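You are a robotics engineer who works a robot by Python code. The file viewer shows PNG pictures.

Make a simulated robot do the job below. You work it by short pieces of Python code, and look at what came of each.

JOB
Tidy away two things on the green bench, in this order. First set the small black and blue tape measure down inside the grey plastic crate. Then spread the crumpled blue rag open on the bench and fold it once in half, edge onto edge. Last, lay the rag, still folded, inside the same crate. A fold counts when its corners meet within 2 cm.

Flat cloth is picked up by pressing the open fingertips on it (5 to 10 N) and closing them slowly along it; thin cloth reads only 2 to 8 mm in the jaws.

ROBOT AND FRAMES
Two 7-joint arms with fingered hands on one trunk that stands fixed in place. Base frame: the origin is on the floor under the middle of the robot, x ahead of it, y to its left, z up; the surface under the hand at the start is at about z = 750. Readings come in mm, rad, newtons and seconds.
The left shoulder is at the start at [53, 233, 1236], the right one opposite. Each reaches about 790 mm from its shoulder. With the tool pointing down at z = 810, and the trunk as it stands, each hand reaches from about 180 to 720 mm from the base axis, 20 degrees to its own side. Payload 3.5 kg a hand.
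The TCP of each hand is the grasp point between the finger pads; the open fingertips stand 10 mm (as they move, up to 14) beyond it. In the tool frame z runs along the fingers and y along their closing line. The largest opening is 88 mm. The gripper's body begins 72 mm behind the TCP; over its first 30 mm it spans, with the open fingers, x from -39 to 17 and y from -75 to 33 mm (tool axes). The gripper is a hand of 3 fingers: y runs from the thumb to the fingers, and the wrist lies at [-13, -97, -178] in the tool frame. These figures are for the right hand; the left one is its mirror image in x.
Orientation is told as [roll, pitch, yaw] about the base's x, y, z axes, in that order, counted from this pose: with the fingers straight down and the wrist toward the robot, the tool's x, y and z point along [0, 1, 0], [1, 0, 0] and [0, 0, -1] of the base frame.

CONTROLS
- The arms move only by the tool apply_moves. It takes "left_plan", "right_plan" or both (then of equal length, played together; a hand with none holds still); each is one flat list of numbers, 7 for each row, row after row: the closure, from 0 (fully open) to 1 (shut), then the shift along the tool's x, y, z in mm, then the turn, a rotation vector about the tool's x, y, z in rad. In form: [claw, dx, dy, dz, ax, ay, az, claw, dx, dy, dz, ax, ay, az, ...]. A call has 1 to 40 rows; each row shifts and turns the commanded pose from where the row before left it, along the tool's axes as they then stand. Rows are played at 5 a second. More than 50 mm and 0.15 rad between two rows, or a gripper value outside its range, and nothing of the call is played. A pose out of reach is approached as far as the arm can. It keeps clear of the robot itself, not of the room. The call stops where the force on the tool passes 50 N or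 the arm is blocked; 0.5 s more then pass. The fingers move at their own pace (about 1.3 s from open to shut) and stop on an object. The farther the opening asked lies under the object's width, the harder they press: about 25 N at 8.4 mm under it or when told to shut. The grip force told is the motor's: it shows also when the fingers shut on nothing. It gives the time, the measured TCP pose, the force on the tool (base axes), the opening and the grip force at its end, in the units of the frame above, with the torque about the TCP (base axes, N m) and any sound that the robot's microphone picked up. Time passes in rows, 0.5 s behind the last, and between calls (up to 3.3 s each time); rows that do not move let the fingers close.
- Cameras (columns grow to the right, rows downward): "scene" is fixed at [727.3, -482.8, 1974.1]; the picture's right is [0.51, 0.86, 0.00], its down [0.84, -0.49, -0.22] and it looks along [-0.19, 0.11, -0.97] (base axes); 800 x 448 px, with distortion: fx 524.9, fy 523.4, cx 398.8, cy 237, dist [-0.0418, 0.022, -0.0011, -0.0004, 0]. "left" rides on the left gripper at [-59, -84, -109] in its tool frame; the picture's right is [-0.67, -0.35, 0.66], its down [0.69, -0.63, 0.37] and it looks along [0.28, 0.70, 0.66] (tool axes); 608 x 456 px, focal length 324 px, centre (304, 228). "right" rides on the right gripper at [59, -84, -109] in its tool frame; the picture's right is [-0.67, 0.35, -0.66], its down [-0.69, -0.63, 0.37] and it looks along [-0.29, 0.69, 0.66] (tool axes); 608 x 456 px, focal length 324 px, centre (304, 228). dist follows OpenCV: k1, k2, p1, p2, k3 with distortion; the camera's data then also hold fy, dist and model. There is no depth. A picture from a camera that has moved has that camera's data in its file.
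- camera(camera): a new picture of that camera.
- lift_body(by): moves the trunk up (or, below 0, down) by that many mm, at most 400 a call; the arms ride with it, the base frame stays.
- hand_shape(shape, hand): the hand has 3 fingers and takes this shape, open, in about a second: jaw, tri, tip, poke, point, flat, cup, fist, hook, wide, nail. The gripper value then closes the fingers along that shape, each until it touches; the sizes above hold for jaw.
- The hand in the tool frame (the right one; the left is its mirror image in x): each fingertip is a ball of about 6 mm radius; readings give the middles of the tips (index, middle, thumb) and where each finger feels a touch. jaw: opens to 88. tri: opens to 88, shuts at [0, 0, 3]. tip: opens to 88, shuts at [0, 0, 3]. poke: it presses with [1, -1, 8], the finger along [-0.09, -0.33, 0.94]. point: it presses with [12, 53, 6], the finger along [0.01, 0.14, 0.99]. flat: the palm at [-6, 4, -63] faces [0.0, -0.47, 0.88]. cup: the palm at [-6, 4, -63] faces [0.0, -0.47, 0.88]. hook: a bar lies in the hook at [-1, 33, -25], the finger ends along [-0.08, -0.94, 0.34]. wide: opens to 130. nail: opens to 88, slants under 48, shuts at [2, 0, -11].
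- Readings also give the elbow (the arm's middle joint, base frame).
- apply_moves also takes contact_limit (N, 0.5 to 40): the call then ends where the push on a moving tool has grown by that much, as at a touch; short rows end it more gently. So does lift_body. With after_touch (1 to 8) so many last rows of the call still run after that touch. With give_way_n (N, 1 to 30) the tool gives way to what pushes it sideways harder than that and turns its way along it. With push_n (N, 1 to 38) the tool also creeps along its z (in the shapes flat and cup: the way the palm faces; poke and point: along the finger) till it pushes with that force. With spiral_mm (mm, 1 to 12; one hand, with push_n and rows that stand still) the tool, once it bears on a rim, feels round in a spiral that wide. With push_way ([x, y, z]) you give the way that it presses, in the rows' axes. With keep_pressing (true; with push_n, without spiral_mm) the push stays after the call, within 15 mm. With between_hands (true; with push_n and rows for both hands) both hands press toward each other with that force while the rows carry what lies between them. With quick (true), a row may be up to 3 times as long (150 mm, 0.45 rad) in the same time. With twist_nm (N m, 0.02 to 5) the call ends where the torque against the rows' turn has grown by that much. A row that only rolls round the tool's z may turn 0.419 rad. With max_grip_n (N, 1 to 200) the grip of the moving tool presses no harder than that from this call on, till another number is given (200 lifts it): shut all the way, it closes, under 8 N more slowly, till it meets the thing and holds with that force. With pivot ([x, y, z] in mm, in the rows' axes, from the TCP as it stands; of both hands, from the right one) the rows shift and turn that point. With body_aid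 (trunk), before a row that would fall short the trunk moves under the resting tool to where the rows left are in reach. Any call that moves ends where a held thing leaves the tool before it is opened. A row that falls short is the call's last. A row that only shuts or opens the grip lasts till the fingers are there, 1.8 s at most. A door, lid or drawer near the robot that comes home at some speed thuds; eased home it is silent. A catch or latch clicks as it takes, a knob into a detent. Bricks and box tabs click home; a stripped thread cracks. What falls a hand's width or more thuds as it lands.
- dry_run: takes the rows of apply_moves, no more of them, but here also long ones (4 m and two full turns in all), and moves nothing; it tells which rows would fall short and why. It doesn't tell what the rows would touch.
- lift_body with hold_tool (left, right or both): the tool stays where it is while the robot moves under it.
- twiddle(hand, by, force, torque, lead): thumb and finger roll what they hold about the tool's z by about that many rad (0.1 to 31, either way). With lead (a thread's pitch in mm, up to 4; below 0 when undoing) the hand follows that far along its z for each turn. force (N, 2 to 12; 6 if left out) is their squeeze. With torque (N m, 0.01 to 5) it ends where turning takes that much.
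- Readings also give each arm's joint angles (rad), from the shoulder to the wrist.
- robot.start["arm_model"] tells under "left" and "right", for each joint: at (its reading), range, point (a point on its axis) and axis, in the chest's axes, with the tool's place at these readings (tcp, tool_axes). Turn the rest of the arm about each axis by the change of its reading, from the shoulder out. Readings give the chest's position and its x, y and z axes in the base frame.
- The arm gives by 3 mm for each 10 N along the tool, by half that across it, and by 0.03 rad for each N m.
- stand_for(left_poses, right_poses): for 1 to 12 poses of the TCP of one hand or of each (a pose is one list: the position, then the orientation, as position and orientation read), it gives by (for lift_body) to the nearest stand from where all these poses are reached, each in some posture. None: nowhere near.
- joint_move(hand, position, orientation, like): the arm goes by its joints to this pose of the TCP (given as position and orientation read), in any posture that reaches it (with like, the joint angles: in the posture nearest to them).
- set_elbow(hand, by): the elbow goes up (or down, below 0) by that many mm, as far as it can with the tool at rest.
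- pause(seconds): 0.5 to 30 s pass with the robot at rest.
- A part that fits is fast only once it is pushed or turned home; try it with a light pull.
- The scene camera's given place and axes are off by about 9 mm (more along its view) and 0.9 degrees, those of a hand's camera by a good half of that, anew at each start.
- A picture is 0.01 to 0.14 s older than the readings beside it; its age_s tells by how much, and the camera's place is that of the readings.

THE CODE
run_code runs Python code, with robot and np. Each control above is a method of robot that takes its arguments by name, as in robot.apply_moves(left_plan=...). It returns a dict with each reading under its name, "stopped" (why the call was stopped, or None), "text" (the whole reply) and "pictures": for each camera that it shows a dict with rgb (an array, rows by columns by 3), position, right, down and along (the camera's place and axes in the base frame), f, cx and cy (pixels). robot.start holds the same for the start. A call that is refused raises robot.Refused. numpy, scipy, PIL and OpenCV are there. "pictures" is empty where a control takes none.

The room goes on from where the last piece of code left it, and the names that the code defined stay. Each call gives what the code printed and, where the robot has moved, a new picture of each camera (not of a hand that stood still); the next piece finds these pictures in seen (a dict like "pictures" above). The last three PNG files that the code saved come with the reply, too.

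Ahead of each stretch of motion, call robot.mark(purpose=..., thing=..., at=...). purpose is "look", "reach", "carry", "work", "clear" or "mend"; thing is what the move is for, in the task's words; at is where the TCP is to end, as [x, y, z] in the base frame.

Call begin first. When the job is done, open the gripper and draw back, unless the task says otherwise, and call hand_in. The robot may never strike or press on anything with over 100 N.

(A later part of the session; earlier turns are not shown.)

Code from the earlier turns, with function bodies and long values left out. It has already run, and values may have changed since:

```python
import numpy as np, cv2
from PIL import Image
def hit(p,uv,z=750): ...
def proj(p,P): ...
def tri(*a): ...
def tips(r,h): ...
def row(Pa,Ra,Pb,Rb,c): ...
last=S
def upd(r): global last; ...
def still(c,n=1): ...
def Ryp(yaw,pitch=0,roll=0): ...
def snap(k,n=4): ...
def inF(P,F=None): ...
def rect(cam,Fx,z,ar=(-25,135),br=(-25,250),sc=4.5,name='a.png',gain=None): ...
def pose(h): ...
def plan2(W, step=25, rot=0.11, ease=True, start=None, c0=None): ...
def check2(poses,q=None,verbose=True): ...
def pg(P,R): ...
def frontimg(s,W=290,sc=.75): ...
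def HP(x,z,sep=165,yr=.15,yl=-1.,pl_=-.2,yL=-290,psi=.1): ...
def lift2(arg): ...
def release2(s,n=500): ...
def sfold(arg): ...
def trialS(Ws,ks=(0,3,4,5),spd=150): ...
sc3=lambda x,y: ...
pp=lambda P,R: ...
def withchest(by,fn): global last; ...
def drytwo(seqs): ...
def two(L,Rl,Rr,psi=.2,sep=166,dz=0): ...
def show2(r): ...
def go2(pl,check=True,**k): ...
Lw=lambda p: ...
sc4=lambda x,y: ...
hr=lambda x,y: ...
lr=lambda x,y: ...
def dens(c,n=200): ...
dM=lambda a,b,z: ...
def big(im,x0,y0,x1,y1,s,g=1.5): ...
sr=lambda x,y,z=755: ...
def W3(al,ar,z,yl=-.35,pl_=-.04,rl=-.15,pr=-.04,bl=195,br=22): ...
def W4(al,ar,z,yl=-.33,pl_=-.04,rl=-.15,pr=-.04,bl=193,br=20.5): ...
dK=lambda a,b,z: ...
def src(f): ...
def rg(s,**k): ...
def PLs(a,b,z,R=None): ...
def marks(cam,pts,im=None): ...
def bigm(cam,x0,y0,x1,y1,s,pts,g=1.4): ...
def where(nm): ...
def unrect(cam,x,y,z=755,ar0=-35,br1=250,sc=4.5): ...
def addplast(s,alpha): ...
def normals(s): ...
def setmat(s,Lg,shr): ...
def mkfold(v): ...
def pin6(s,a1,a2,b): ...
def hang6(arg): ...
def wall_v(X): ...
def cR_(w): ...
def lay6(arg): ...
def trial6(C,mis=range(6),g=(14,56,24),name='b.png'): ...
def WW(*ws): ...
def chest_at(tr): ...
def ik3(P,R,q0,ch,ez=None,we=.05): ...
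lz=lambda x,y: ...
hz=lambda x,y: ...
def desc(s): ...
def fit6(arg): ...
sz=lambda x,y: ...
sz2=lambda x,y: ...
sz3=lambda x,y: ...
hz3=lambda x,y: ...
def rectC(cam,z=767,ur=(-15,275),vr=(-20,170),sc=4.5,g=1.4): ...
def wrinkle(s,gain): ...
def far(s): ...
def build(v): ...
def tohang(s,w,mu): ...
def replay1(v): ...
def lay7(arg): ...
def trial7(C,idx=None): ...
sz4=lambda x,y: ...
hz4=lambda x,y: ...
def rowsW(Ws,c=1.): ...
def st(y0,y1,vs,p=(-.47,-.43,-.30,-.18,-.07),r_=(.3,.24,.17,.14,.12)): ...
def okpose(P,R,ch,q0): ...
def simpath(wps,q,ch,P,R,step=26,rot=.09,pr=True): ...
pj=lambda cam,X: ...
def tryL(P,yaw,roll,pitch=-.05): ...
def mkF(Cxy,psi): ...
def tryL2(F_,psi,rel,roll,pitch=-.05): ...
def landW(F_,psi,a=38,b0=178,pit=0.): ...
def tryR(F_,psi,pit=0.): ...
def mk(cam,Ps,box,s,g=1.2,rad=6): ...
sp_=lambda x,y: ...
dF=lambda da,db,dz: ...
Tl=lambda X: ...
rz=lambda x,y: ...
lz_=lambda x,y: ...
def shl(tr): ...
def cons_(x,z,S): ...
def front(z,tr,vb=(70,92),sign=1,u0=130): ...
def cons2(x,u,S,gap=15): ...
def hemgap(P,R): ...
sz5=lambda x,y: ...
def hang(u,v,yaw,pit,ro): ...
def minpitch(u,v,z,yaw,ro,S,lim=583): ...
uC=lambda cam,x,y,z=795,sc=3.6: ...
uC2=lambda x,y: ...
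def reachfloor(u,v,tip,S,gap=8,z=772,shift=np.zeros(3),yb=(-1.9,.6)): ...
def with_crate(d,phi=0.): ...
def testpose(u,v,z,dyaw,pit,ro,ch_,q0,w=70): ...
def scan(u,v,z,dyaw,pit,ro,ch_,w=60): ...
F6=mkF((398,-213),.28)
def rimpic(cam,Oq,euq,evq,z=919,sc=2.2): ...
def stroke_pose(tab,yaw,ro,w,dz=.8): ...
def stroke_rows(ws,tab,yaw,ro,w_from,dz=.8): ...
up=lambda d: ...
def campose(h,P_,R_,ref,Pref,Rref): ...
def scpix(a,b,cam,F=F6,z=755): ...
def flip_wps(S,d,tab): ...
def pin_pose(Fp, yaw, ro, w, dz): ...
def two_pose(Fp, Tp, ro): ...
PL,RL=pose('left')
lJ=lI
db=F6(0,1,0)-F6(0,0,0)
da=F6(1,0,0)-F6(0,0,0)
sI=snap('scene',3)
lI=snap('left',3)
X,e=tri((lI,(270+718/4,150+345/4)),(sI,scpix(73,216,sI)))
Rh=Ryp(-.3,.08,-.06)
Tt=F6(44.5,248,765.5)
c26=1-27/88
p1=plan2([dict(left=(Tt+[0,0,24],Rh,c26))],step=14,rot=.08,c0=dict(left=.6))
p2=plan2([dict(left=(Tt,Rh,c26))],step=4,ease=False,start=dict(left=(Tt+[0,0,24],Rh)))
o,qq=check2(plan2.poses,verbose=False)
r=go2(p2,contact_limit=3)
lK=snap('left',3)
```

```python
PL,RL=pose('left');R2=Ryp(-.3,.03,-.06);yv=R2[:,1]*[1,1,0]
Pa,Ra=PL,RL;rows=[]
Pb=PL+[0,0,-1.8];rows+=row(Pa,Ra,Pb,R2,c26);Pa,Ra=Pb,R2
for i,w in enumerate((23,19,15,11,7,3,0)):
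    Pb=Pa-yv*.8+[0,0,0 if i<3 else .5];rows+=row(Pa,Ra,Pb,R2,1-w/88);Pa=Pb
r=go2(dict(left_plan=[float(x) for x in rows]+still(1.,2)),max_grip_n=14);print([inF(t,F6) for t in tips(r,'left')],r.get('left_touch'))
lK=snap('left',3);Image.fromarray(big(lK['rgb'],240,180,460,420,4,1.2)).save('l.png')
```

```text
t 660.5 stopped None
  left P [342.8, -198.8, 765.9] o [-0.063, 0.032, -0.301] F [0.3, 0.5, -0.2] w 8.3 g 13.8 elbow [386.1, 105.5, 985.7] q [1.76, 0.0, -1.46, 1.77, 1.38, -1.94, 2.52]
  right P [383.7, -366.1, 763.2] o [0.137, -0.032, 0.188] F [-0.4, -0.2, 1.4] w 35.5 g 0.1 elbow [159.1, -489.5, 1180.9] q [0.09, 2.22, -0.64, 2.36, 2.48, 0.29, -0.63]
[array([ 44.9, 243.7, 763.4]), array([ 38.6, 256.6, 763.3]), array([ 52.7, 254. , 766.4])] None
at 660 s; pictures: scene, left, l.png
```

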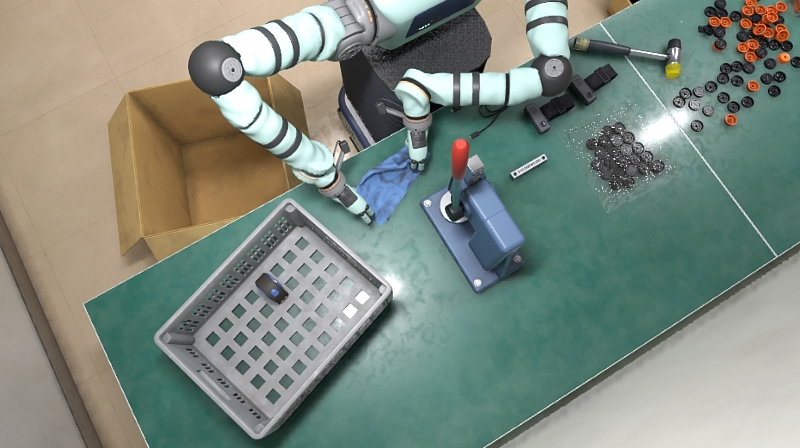

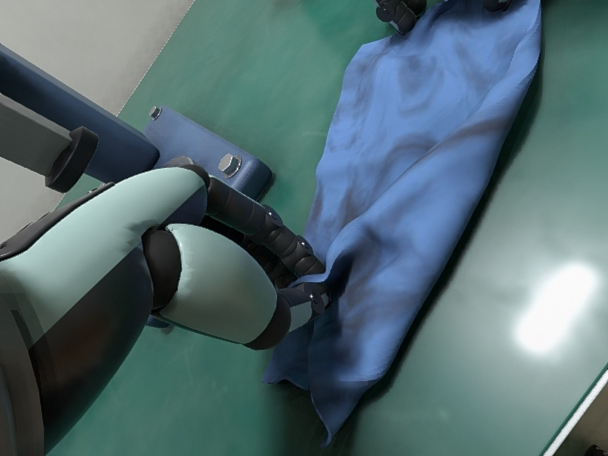

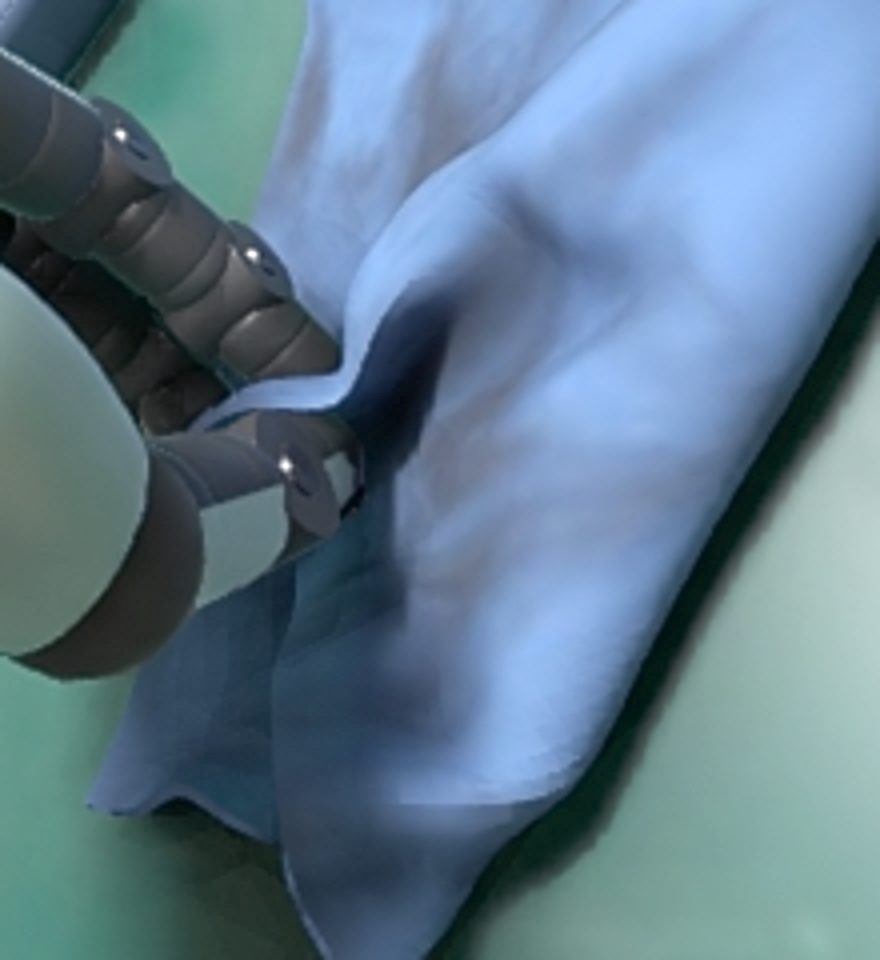

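```python
PL,RL=pose('left');PR,RR=pose('right')
cRn=1-36/130
RR2=Ryp(.188,-.075,.138)
W=[dict(left=(PL+[0,0,6],RL,1.),right=(PR+[0,0,-.6],RR2,cRn)),dict(left=(F6(50,258,812),RL,1.),right=(PR+[0,0,-.6],RR2,cRn)),dict(left=(F6(46,252,848),RL,1.),right=(PR+[0,0,-.6],RR2,cRn))]
pl=plan2(W,step=10,rot=.03);o,qq=check2(plan2.poses,verbose=False);print(min(x[1] for x in o),min(x[3] for x in o))
r=go2(pl);print([inF(t,F6) for t in tips(r,'right')])
sI=snap('scene',3);lI=snap('left',3);rI=snap('right',3)
Image.fromarray(big(lI['rgb'],270,150,570,420,4,1.2)).save('l.png');rect(sI,F6,755,ar=(-40,150),br=(30,330),sc=4,name='b.png');
```

```text
49 74
t 662.9 stopped None
  left P [345.0, -200.0, 848.5] o [-0.059, 0.031, -0.3] F [0.4, 0.3, 0.1] w 8.4 g 13.8 elbow [395.1, 103.9, 1042.2] q [1.93, 0.06, -1.32, 1.82, 1.62, -2.04, 2.54]
  right P [383.9, -366.0, 763.7] o [0.139, -0.072, 0.185] F [0.3, -1.0, 4.0] w 35.6 g 0.1 elbow [153.0, -494.8, 1180.4] q [0.16, 2.19, -0.72, 2.37, 2.4, 0.33, -0.61]
[array([ 31.3,  84.3, 763.1]), array([ 32.8,  70.4, 760.7]), array([ 79.7,  83.4, 758.1])]
at 663 s; pictures: scene, left, l.png, b.png
```

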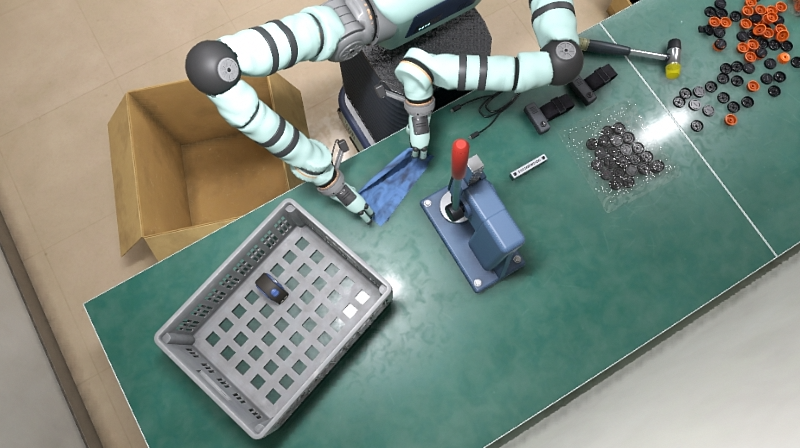

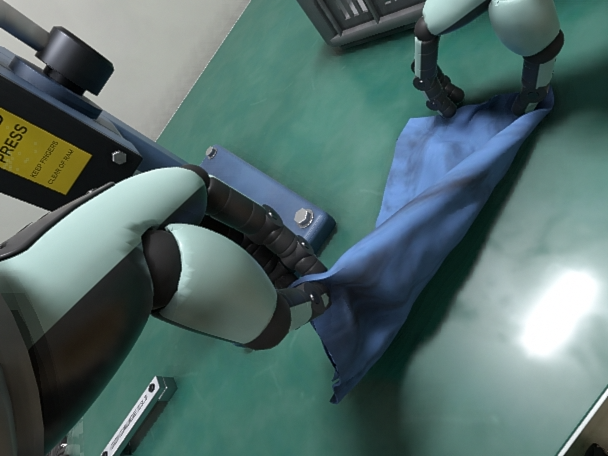

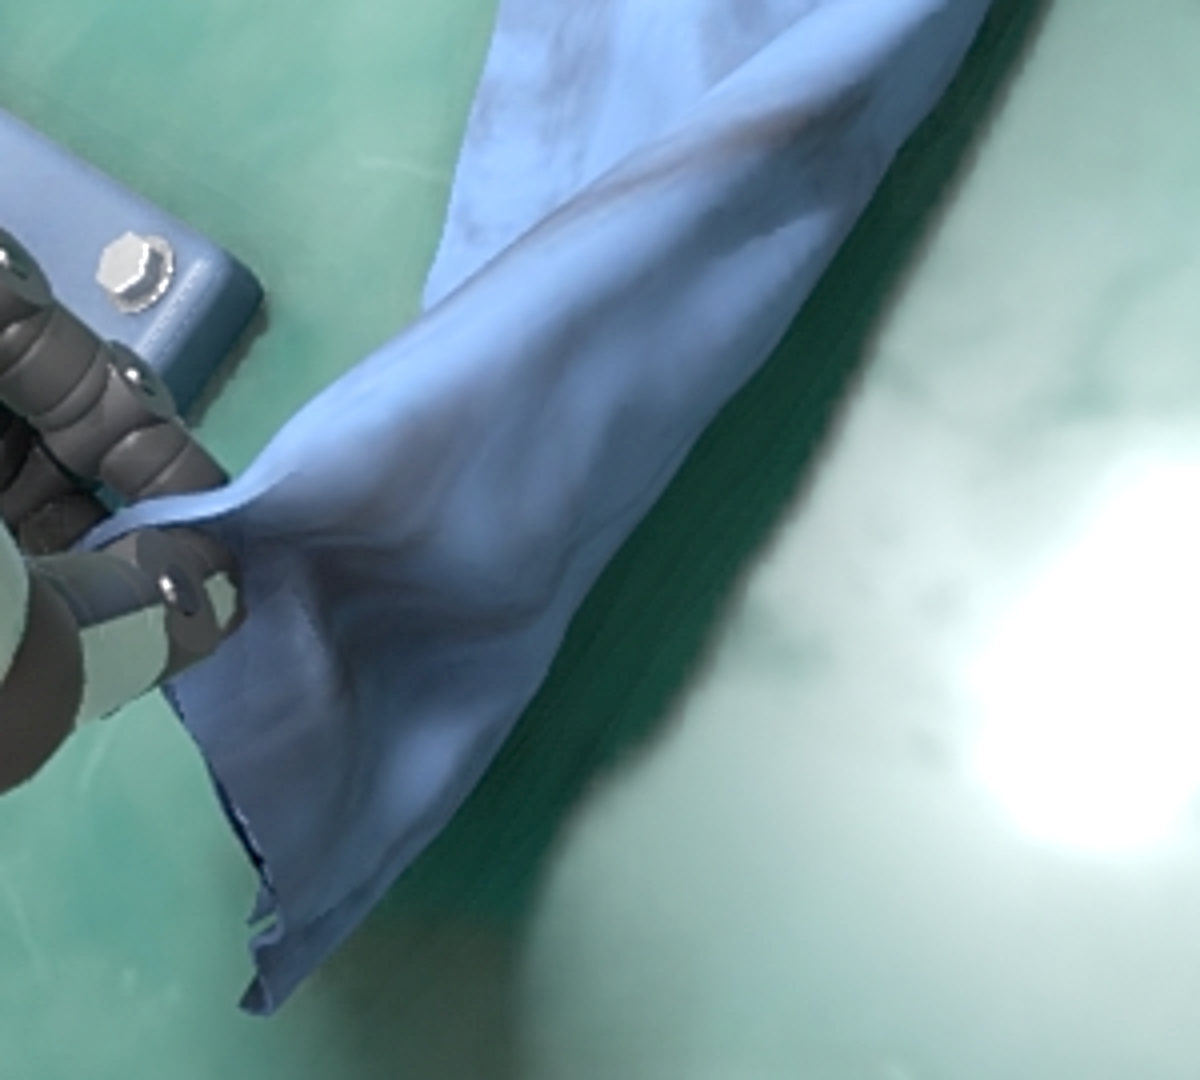

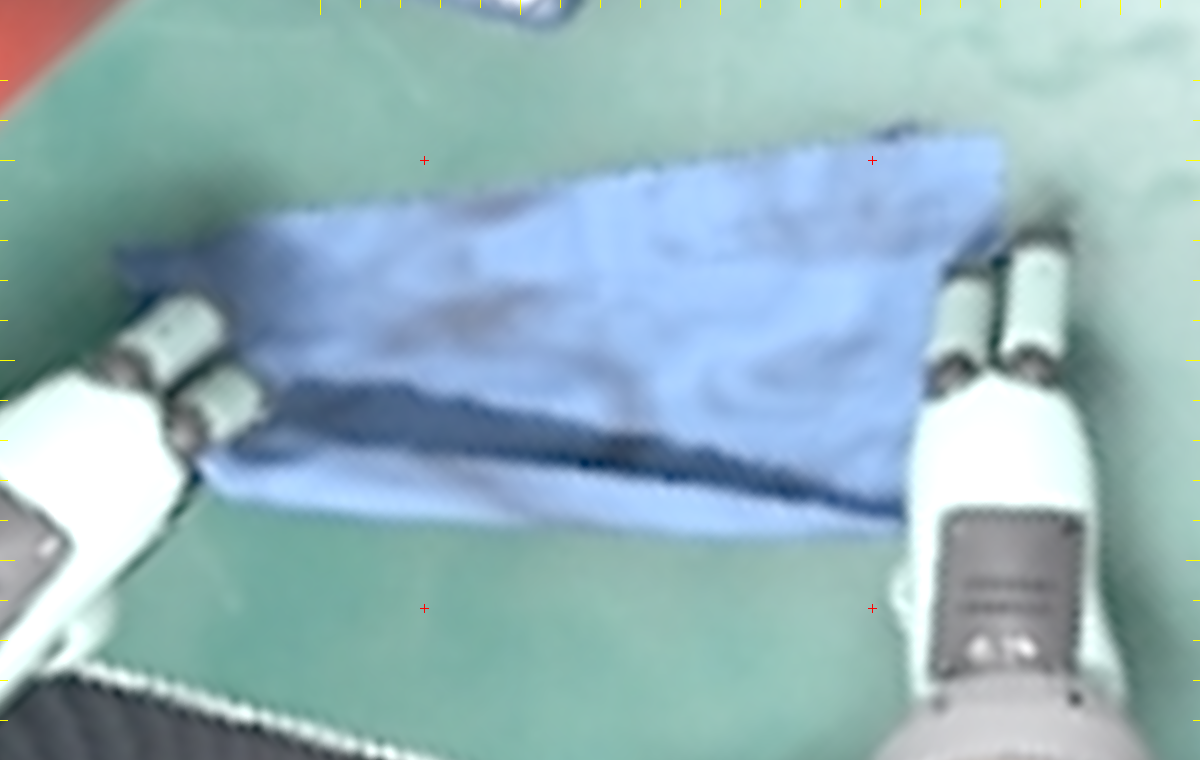

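```python
PL,RL=pose('left')
R3=Ryp(-.12,.03,-.12)
wl=[(F6(27,250,848),Ryp(-.2,.0,-.1),1.),(F6(46,262,826),Ryp(-.14,-.0,-.12),1.),(F6(72,276,797),Ryp(-.12,.0,-.14),1.),(F6(94,283,777),Ryp(-.12,.03,-.16),1.),(F6(102,284,770),Ryp(-.12,.05,-.18),1.)]
pl=plan2([dict(left=w) for w in wl],step=9,rot=.05);o,qq=check2(plan2.poses,verbose=False);print(min(x[1] for x in o),min(x[3] for x in o),qq['left'].round(2))
r=go2(pl)
sI=snap('scene',3);lI=snap('left',3);rI=snap('right',3)
rect(sI,F6,755,ar=(-40,150),br=(30,330),sc=4,name='b.png');rect(lI,F6,755,ar=(-40,150),br=(30,330),sc=4,name='a.png');
```

```text
61 78 [ 1.46 -0.09 -1.38  1.92  1.46 -2.47  2.97]
t 666.5 stopped None
  left P [284.0, -183.8, 769.9] o [-0.181, 0.047, -0.121] F [0.0, -1.0, -0.1] w 5.5 g 13.8 elbow [377.0, 96.3, 962.9] q [1.7, -0.05, -1.47, 1.93, 1.5, -2.23, 3.02]
  right P [384.1, -365.7, 764.0] o [0.138, -0.073, 0.189] F [-0.3, -0.6, 4.0] w 33.7 g 0.0 elbow [153.0, -494.8, 1180.4] q [0.16, 2.19, -0.72, 2.37, 2.4, 0.33, -0.61]
at 667 s; pictures: scene, left, b.png, a.png
```

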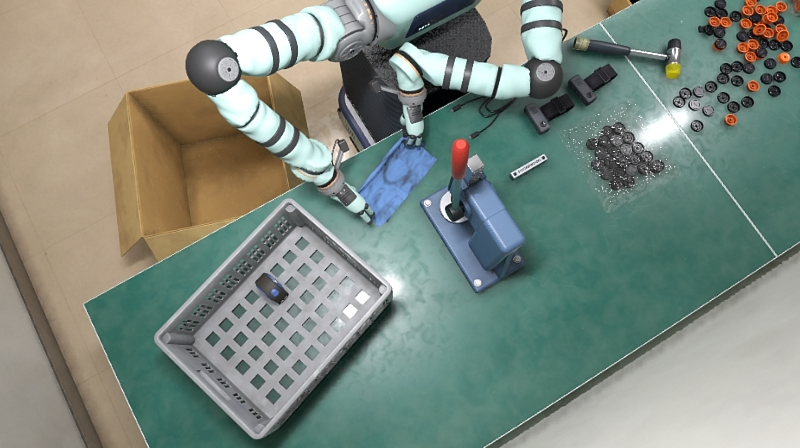

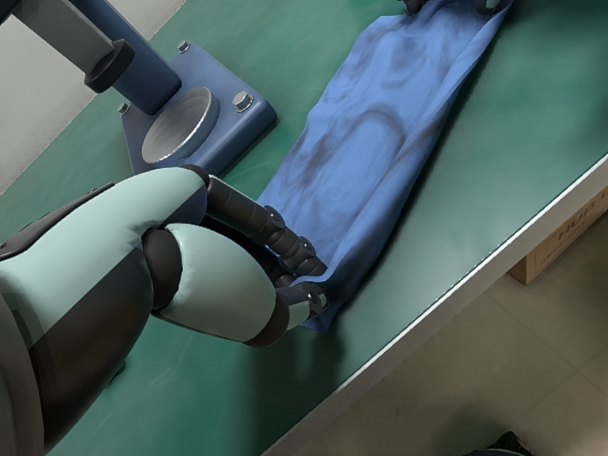

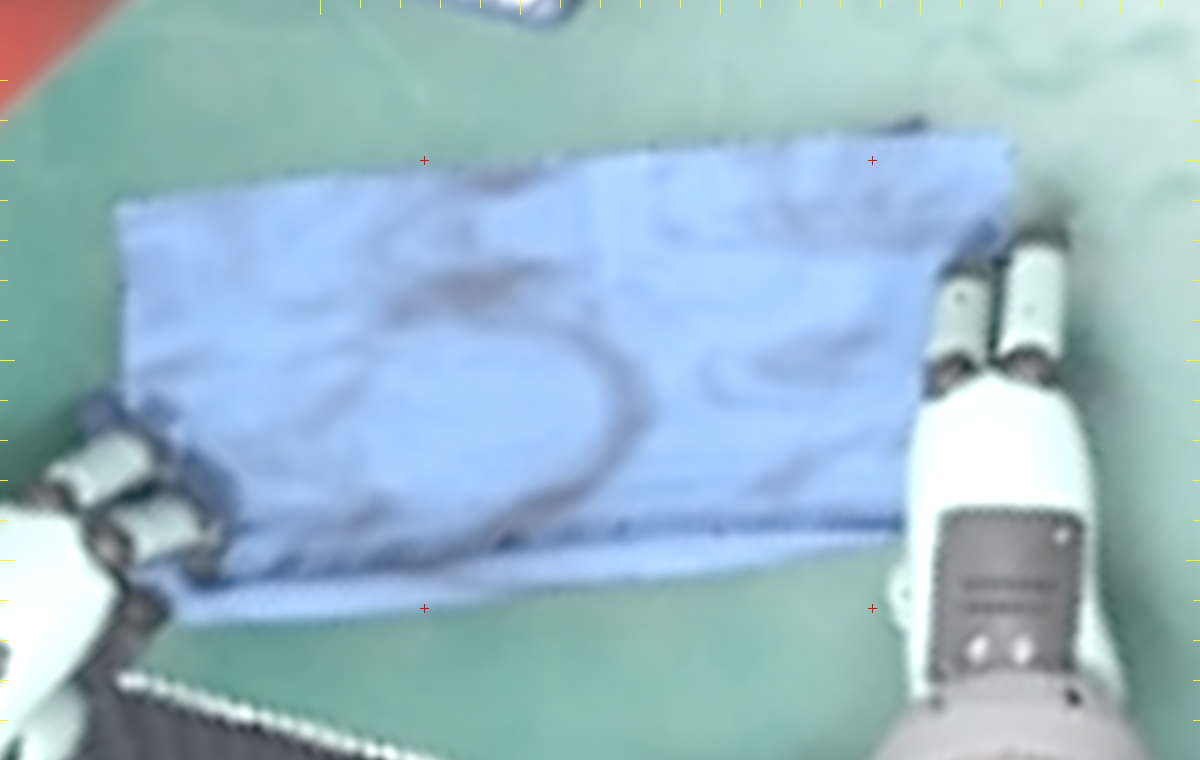

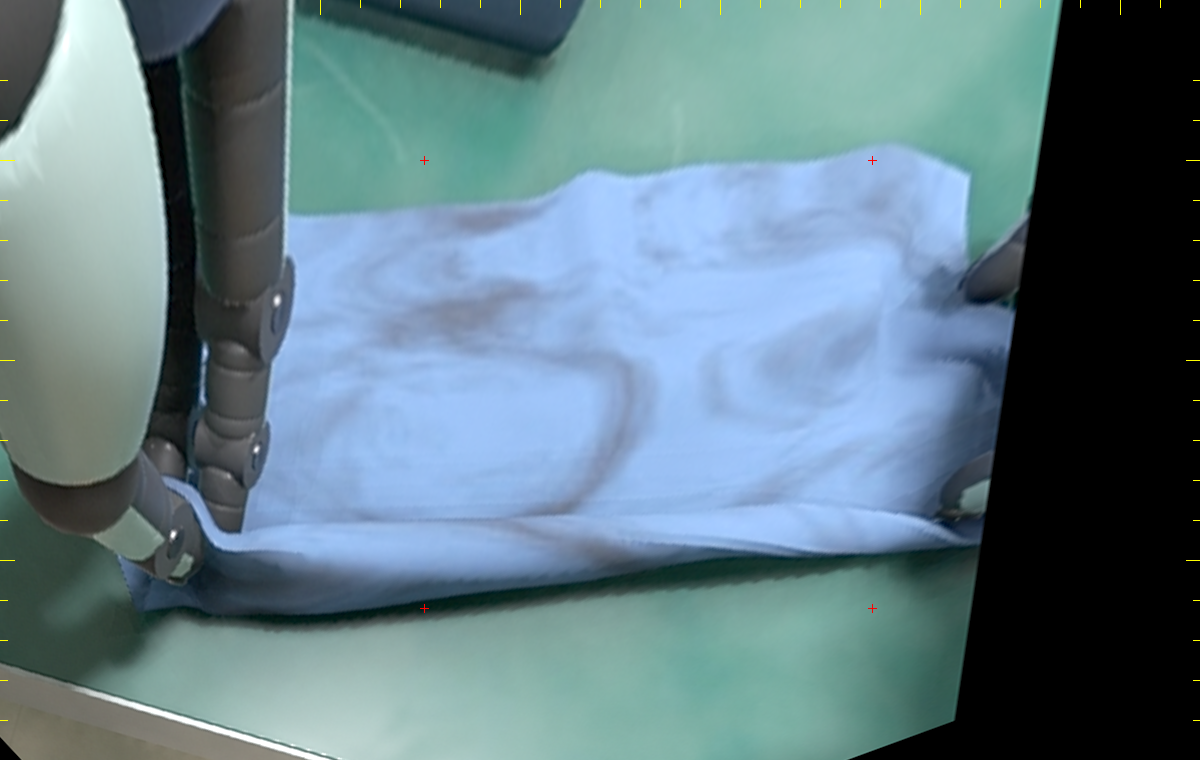

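```python
sI=snap('scene',6)
Image.fromarray(big(sI['rgb'],395,125,450,180,16,1.2)).save('s.png')
Image.fromarray(big(rI['rgb'],0,0,360,440,2,1.2)).save('r.png')
print([np.round((np.array(proj(sI,t[None])).ravel()-[395,125])*16) for t in tips(last,'left')],[np.round((scpix(a,b,sI)-[395,125])*16) for a,b in ((11,301),(36,308),(58,308))])
```

```text
[array([158., 271.]), array([238., 235.]), array([169., 190.])] [array([666., 543.]), array([578., 409.]), array([474., 318.])]
at 667 s; pictures: s.png, r.png
```

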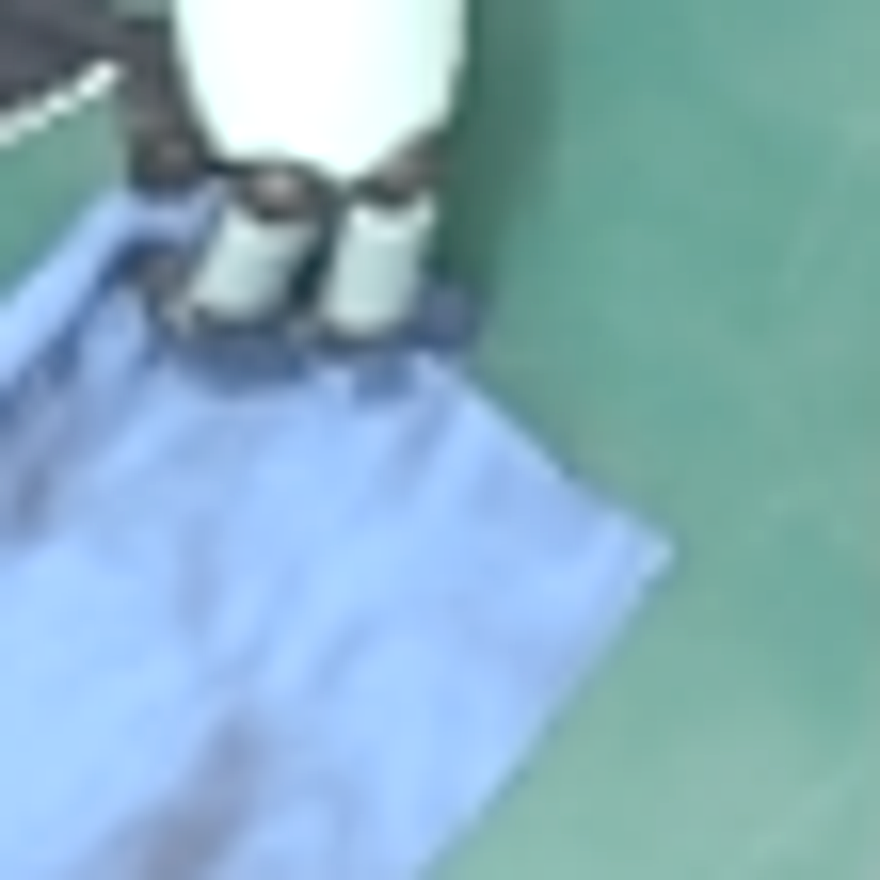

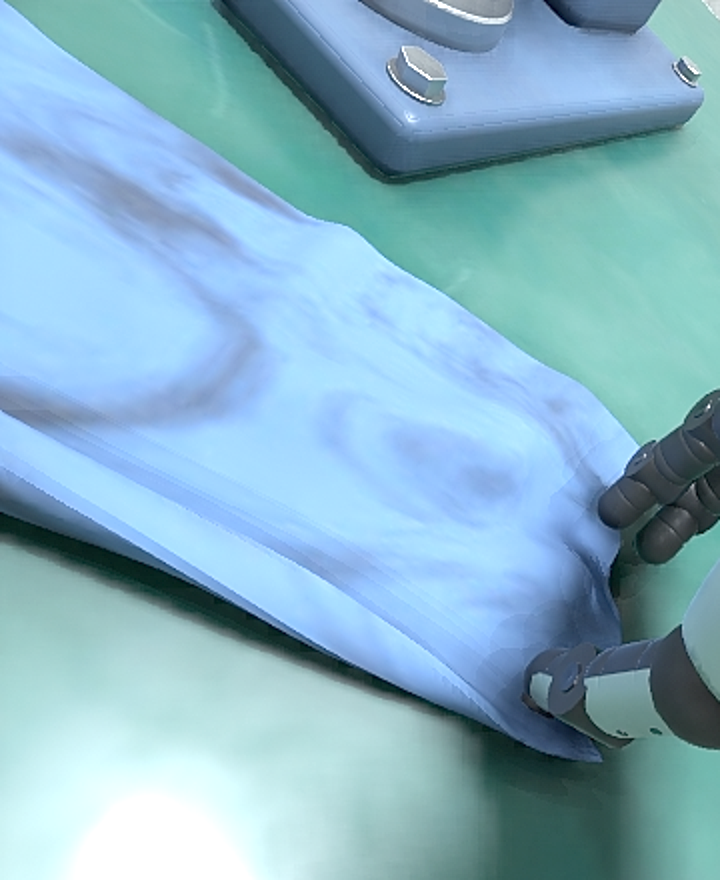

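```python
PL,RL=pose('left')
R4=Ryp(-.14,.05,-.16)
p1=plan2([dict(left=(F6(104,284,757),R4,1.))],step=2.5,ease=False)
r=go2(p1,contact_limit=2.5);print([inF(t,F6) for t in tips(r,'left')])
PL,RL=pose('left');z_=PL[2]
pl=plan2([dict(left=(F6(78,285,z_),Ryp(-.27,.05,-.15),1.)),dict(left=(F6(52,283,z_),Ryp(-.4,.05,-.14),1.))],step=6,rot=.05)
r=go2(pl,push_n=1.5)
sI=snap('scene',3);lI=snap('left',3)
rect(sI,F6,755,ar=(-70,130),br=(30,330),sc=4,name='b.png');
```

```text
t 668.0 stopped stopped in row 5 (left hand): the force on the tool changed by as much as was asked; the commanded pose now lies on the row's line, as far along as the tool got
  left P [283.1, -184.3, 763.4] o [-0.172, 0.053, -0.13] F [1.5, -1.0, 0.9] w 5.4 g 14.1 elbow [378.7, 94.3, 976.6] q [1.75, -0.05, -1.51, 1.92, 1.5, -2.15, 3.01]
  right P [383.9, -365.6, 763.8] o [0.141, -0.073, 0.186] F [0.4, 0.5, 1.1] w 36.4 g 0.0 elbow [152.5, -498.1, 1175.9] q [0.16, 2.19, -0.72, 2.37, 2.4, 0.33, -0.61]
[array([ 96.9, 275.5, 760.4]), array([ 93.5, 288.4, 759.1]), array([103.9, 285.4, 764.2])]
t 670.5 stopped None
  left P [330.6, -169.9, 761.6] o [-0.139, 0.054, -0.406] F [-1.4, -2.0, 3.0] w 5.4 g 14.4 elbow [398.8, 153.1, 961.1] q [1.66, 0.14, -1.46, 1.96, 1.27, -1.86, 2.42]
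  right P [384.0, -365.6, 763.7] o [0.141, -0.073, 0.186] F [0.3, 1.0, 1.0] w 36.8 g 0.0 elbow [149.2, -492.6, 1180.0] q [0.16, 2.19, -0.72, 2.37, 2.4, 0.33, -0.61]
at 671 s; pictures: scene, right, left, b.png
```

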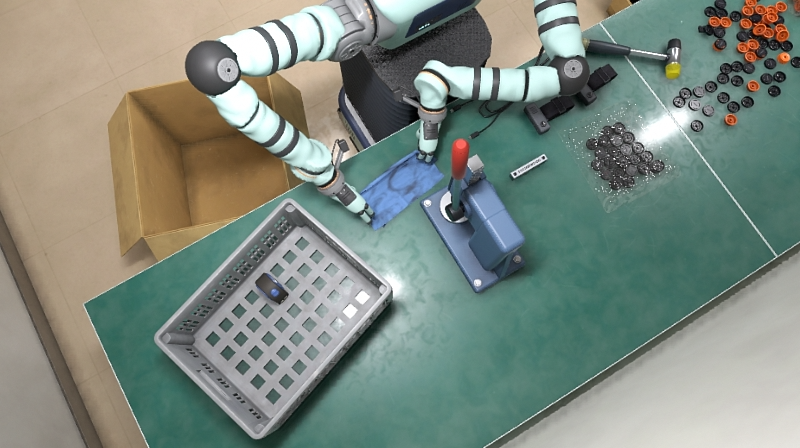

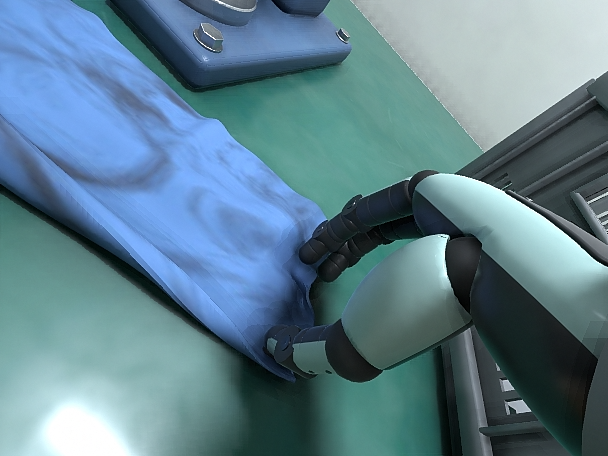

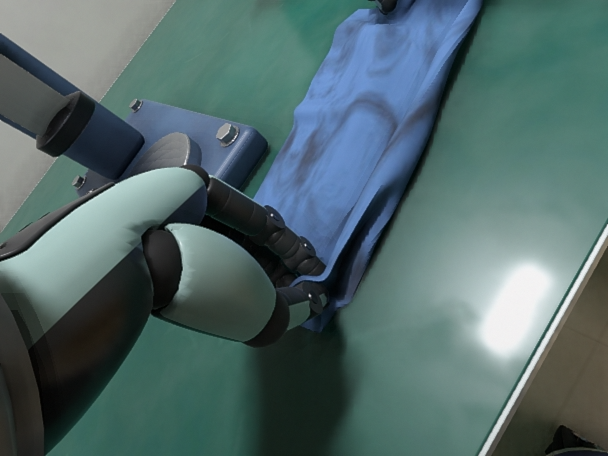

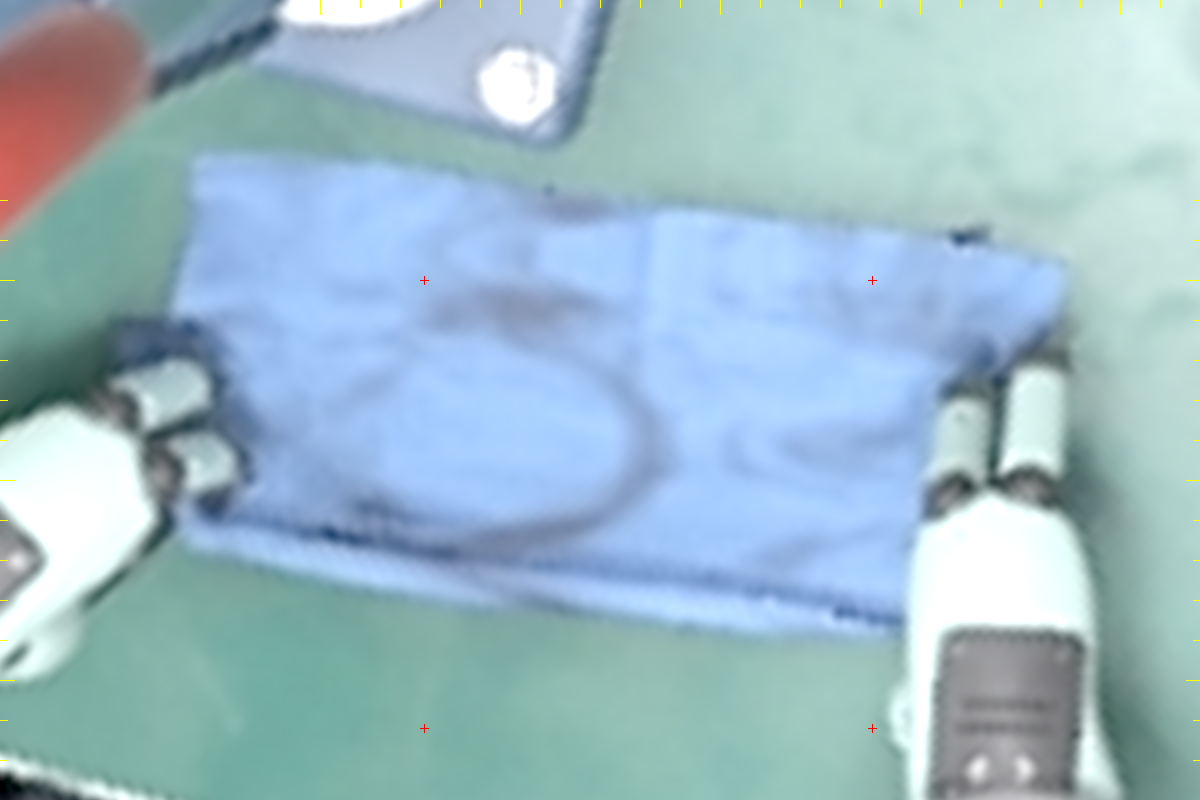

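```python
for f in (upd, show2, snap, rect, plan2, go2, check2, pin_pose, two_pose, tips, inF, big, hit):
    try: print(src(f))
    except Exception as e: print(f, e)
```

```text
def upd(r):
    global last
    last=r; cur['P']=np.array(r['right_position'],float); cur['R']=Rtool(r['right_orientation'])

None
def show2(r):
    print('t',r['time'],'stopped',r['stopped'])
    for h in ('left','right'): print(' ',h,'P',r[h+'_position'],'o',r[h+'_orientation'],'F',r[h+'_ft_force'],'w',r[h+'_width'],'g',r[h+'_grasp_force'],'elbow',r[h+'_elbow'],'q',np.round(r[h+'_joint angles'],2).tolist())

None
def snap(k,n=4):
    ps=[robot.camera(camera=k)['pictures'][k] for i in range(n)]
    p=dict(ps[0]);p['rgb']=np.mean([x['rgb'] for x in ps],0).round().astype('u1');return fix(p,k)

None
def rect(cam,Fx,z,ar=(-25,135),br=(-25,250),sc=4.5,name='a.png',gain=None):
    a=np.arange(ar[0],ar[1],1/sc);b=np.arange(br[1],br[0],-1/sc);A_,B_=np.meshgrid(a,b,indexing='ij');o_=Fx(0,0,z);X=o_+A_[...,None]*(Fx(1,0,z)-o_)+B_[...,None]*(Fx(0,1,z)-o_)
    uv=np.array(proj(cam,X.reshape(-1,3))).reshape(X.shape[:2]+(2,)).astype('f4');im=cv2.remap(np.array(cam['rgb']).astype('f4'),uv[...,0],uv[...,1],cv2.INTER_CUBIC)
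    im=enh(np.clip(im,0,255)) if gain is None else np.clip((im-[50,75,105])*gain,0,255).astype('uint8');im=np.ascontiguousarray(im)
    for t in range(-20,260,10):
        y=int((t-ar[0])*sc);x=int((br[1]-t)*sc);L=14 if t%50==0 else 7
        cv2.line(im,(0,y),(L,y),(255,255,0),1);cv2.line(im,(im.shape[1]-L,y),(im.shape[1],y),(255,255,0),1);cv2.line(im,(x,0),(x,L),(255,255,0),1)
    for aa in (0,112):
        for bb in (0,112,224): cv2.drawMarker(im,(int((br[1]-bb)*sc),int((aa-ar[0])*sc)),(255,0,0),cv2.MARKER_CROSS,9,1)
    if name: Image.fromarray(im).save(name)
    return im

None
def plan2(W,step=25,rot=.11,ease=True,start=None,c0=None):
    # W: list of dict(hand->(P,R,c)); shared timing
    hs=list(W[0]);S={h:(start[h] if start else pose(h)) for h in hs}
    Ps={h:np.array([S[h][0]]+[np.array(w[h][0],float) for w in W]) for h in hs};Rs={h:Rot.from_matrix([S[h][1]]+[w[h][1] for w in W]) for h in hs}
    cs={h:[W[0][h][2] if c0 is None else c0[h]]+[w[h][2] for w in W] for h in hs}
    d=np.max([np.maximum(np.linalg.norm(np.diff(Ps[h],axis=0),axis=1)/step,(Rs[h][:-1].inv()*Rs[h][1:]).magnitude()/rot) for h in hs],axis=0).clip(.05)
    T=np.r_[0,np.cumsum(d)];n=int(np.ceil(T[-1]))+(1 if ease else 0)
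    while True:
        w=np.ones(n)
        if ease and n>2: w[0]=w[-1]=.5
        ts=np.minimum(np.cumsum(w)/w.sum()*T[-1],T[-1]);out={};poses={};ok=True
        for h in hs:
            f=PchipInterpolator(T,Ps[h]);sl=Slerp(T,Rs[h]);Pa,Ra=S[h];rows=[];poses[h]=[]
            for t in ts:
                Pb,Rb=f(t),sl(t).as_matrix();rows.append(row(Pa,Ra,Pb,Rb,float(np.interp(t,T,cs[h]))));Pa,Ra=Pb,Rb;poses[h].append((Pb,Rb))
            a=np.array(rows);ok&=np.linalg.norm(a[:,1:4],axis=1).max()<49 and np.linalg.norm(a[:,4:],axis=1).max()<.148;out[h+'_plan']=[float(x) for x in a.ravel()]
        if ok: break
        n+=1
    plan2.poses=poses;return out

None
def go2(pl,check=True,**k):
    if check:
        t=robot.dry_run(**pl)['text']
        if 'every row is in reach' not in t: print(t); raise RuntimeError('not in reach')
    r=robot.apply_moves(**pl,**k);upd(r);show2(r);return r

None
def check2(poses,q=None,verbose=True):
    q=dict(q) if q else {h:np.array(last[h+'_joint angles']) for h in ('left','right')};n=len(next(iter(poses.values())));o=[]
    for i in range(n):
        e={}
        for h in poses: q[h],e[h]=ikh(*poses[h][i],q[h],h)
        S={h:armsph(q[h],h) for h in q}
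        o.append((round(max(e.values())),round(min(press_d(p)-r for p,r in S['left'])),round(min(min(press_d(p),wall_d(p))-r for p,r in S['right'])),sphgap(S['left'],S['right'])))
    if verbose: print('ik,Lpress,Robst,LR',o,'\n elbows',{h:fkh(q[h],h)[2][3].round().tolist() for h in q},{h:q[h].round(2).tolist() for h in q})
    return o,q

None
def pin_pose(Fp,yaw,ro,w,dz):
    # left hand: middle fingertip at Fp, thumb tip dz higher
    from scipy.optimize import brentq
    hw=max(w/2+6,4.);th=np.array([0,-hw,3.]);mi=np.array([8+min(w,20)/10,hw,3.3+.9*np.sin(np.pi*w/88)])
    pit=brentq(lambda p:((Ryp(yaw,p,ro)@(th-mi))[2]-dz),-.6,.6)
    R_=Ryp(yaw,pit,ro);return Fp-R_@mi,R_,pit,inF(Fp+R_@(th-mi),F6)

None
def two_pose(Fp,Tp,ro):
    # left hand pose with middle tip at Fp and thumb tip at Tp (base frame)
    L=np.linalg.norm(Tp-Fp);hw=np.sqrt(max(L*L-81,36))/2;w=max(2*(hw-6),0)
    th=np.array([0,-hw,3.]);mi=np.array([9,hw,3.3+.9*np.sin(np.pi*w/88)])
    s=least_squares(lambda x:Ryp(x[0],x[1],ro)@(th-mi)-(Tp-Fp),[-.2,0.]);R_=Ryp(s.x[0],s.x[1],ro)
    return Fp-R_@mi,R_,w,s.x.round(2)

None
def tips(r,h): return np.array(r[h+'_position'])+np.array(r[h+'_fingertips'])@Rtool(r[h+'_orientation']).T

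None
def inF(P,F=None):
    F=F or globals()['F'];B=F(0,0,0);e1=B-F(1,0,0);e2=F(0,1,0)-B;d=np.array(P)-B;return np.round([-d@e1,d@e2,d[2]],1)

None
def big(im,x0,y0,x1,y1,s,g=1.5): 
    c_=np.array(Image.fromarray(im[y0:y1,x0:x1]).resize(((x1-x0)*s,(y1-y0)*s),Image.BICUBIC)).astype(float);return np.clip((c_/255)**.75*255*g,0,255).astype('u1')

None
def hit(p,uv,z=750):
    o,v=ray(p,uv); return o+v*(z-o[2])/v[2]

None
at 671 s; pictures: none, as the robot has not moved
```

```python
cs_=snap('scene',6); cl_=snap('left',4); cr_=snap('right',4)
rect(cs_,F6,755,ar=(-70,140),br=(20,340),sc=3.5,name='a.png')
Image.fromarray(big(cl_['rgb'],0,0,608,456,2,1.2)).save('b.png')
Image.fromarray(big(cr_['rgb'],0,0,608,456,2,1.2)).save('c.png')
show2(last)
for h in ('left','right'): print(h,[inF(t,F6).tolist() for t in tips(last,h)])
```

```text
t 670.5 stopped None
  left P [330.6, -169.9, 761.6] o [-0.139, 0.054, -0.406] F [-1.4, -2.0, 3.0] w 5.4 g 14.4 elbow [398.8, 153.1, 961.1] q [1.66, 0.14, -1.46, 1.96, 1.27, -1.86, 2.42]
  right P [384.0, -365.6, 763.7] o [0.141, -0.073, 0.186] F [0.3, 1.0, 1.0] w 36.8 g 0.0 elbow [149.2, -492.6, 1180.0] q [0.16, 2.19, -0.72, 2.37, 2.4, 0.33, -0.61]
left [[49.5, 275.1, 758.4], [42.8, 286.6, 757.6], [53.6, 286.4, 762.4]]
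right [[31.1, 84.7, 763.1], [32.6, 70.8, 760.7], [80.8, 83.8, 759.8]]
at 671 s; pictures: a.png, b.png, c.png
```

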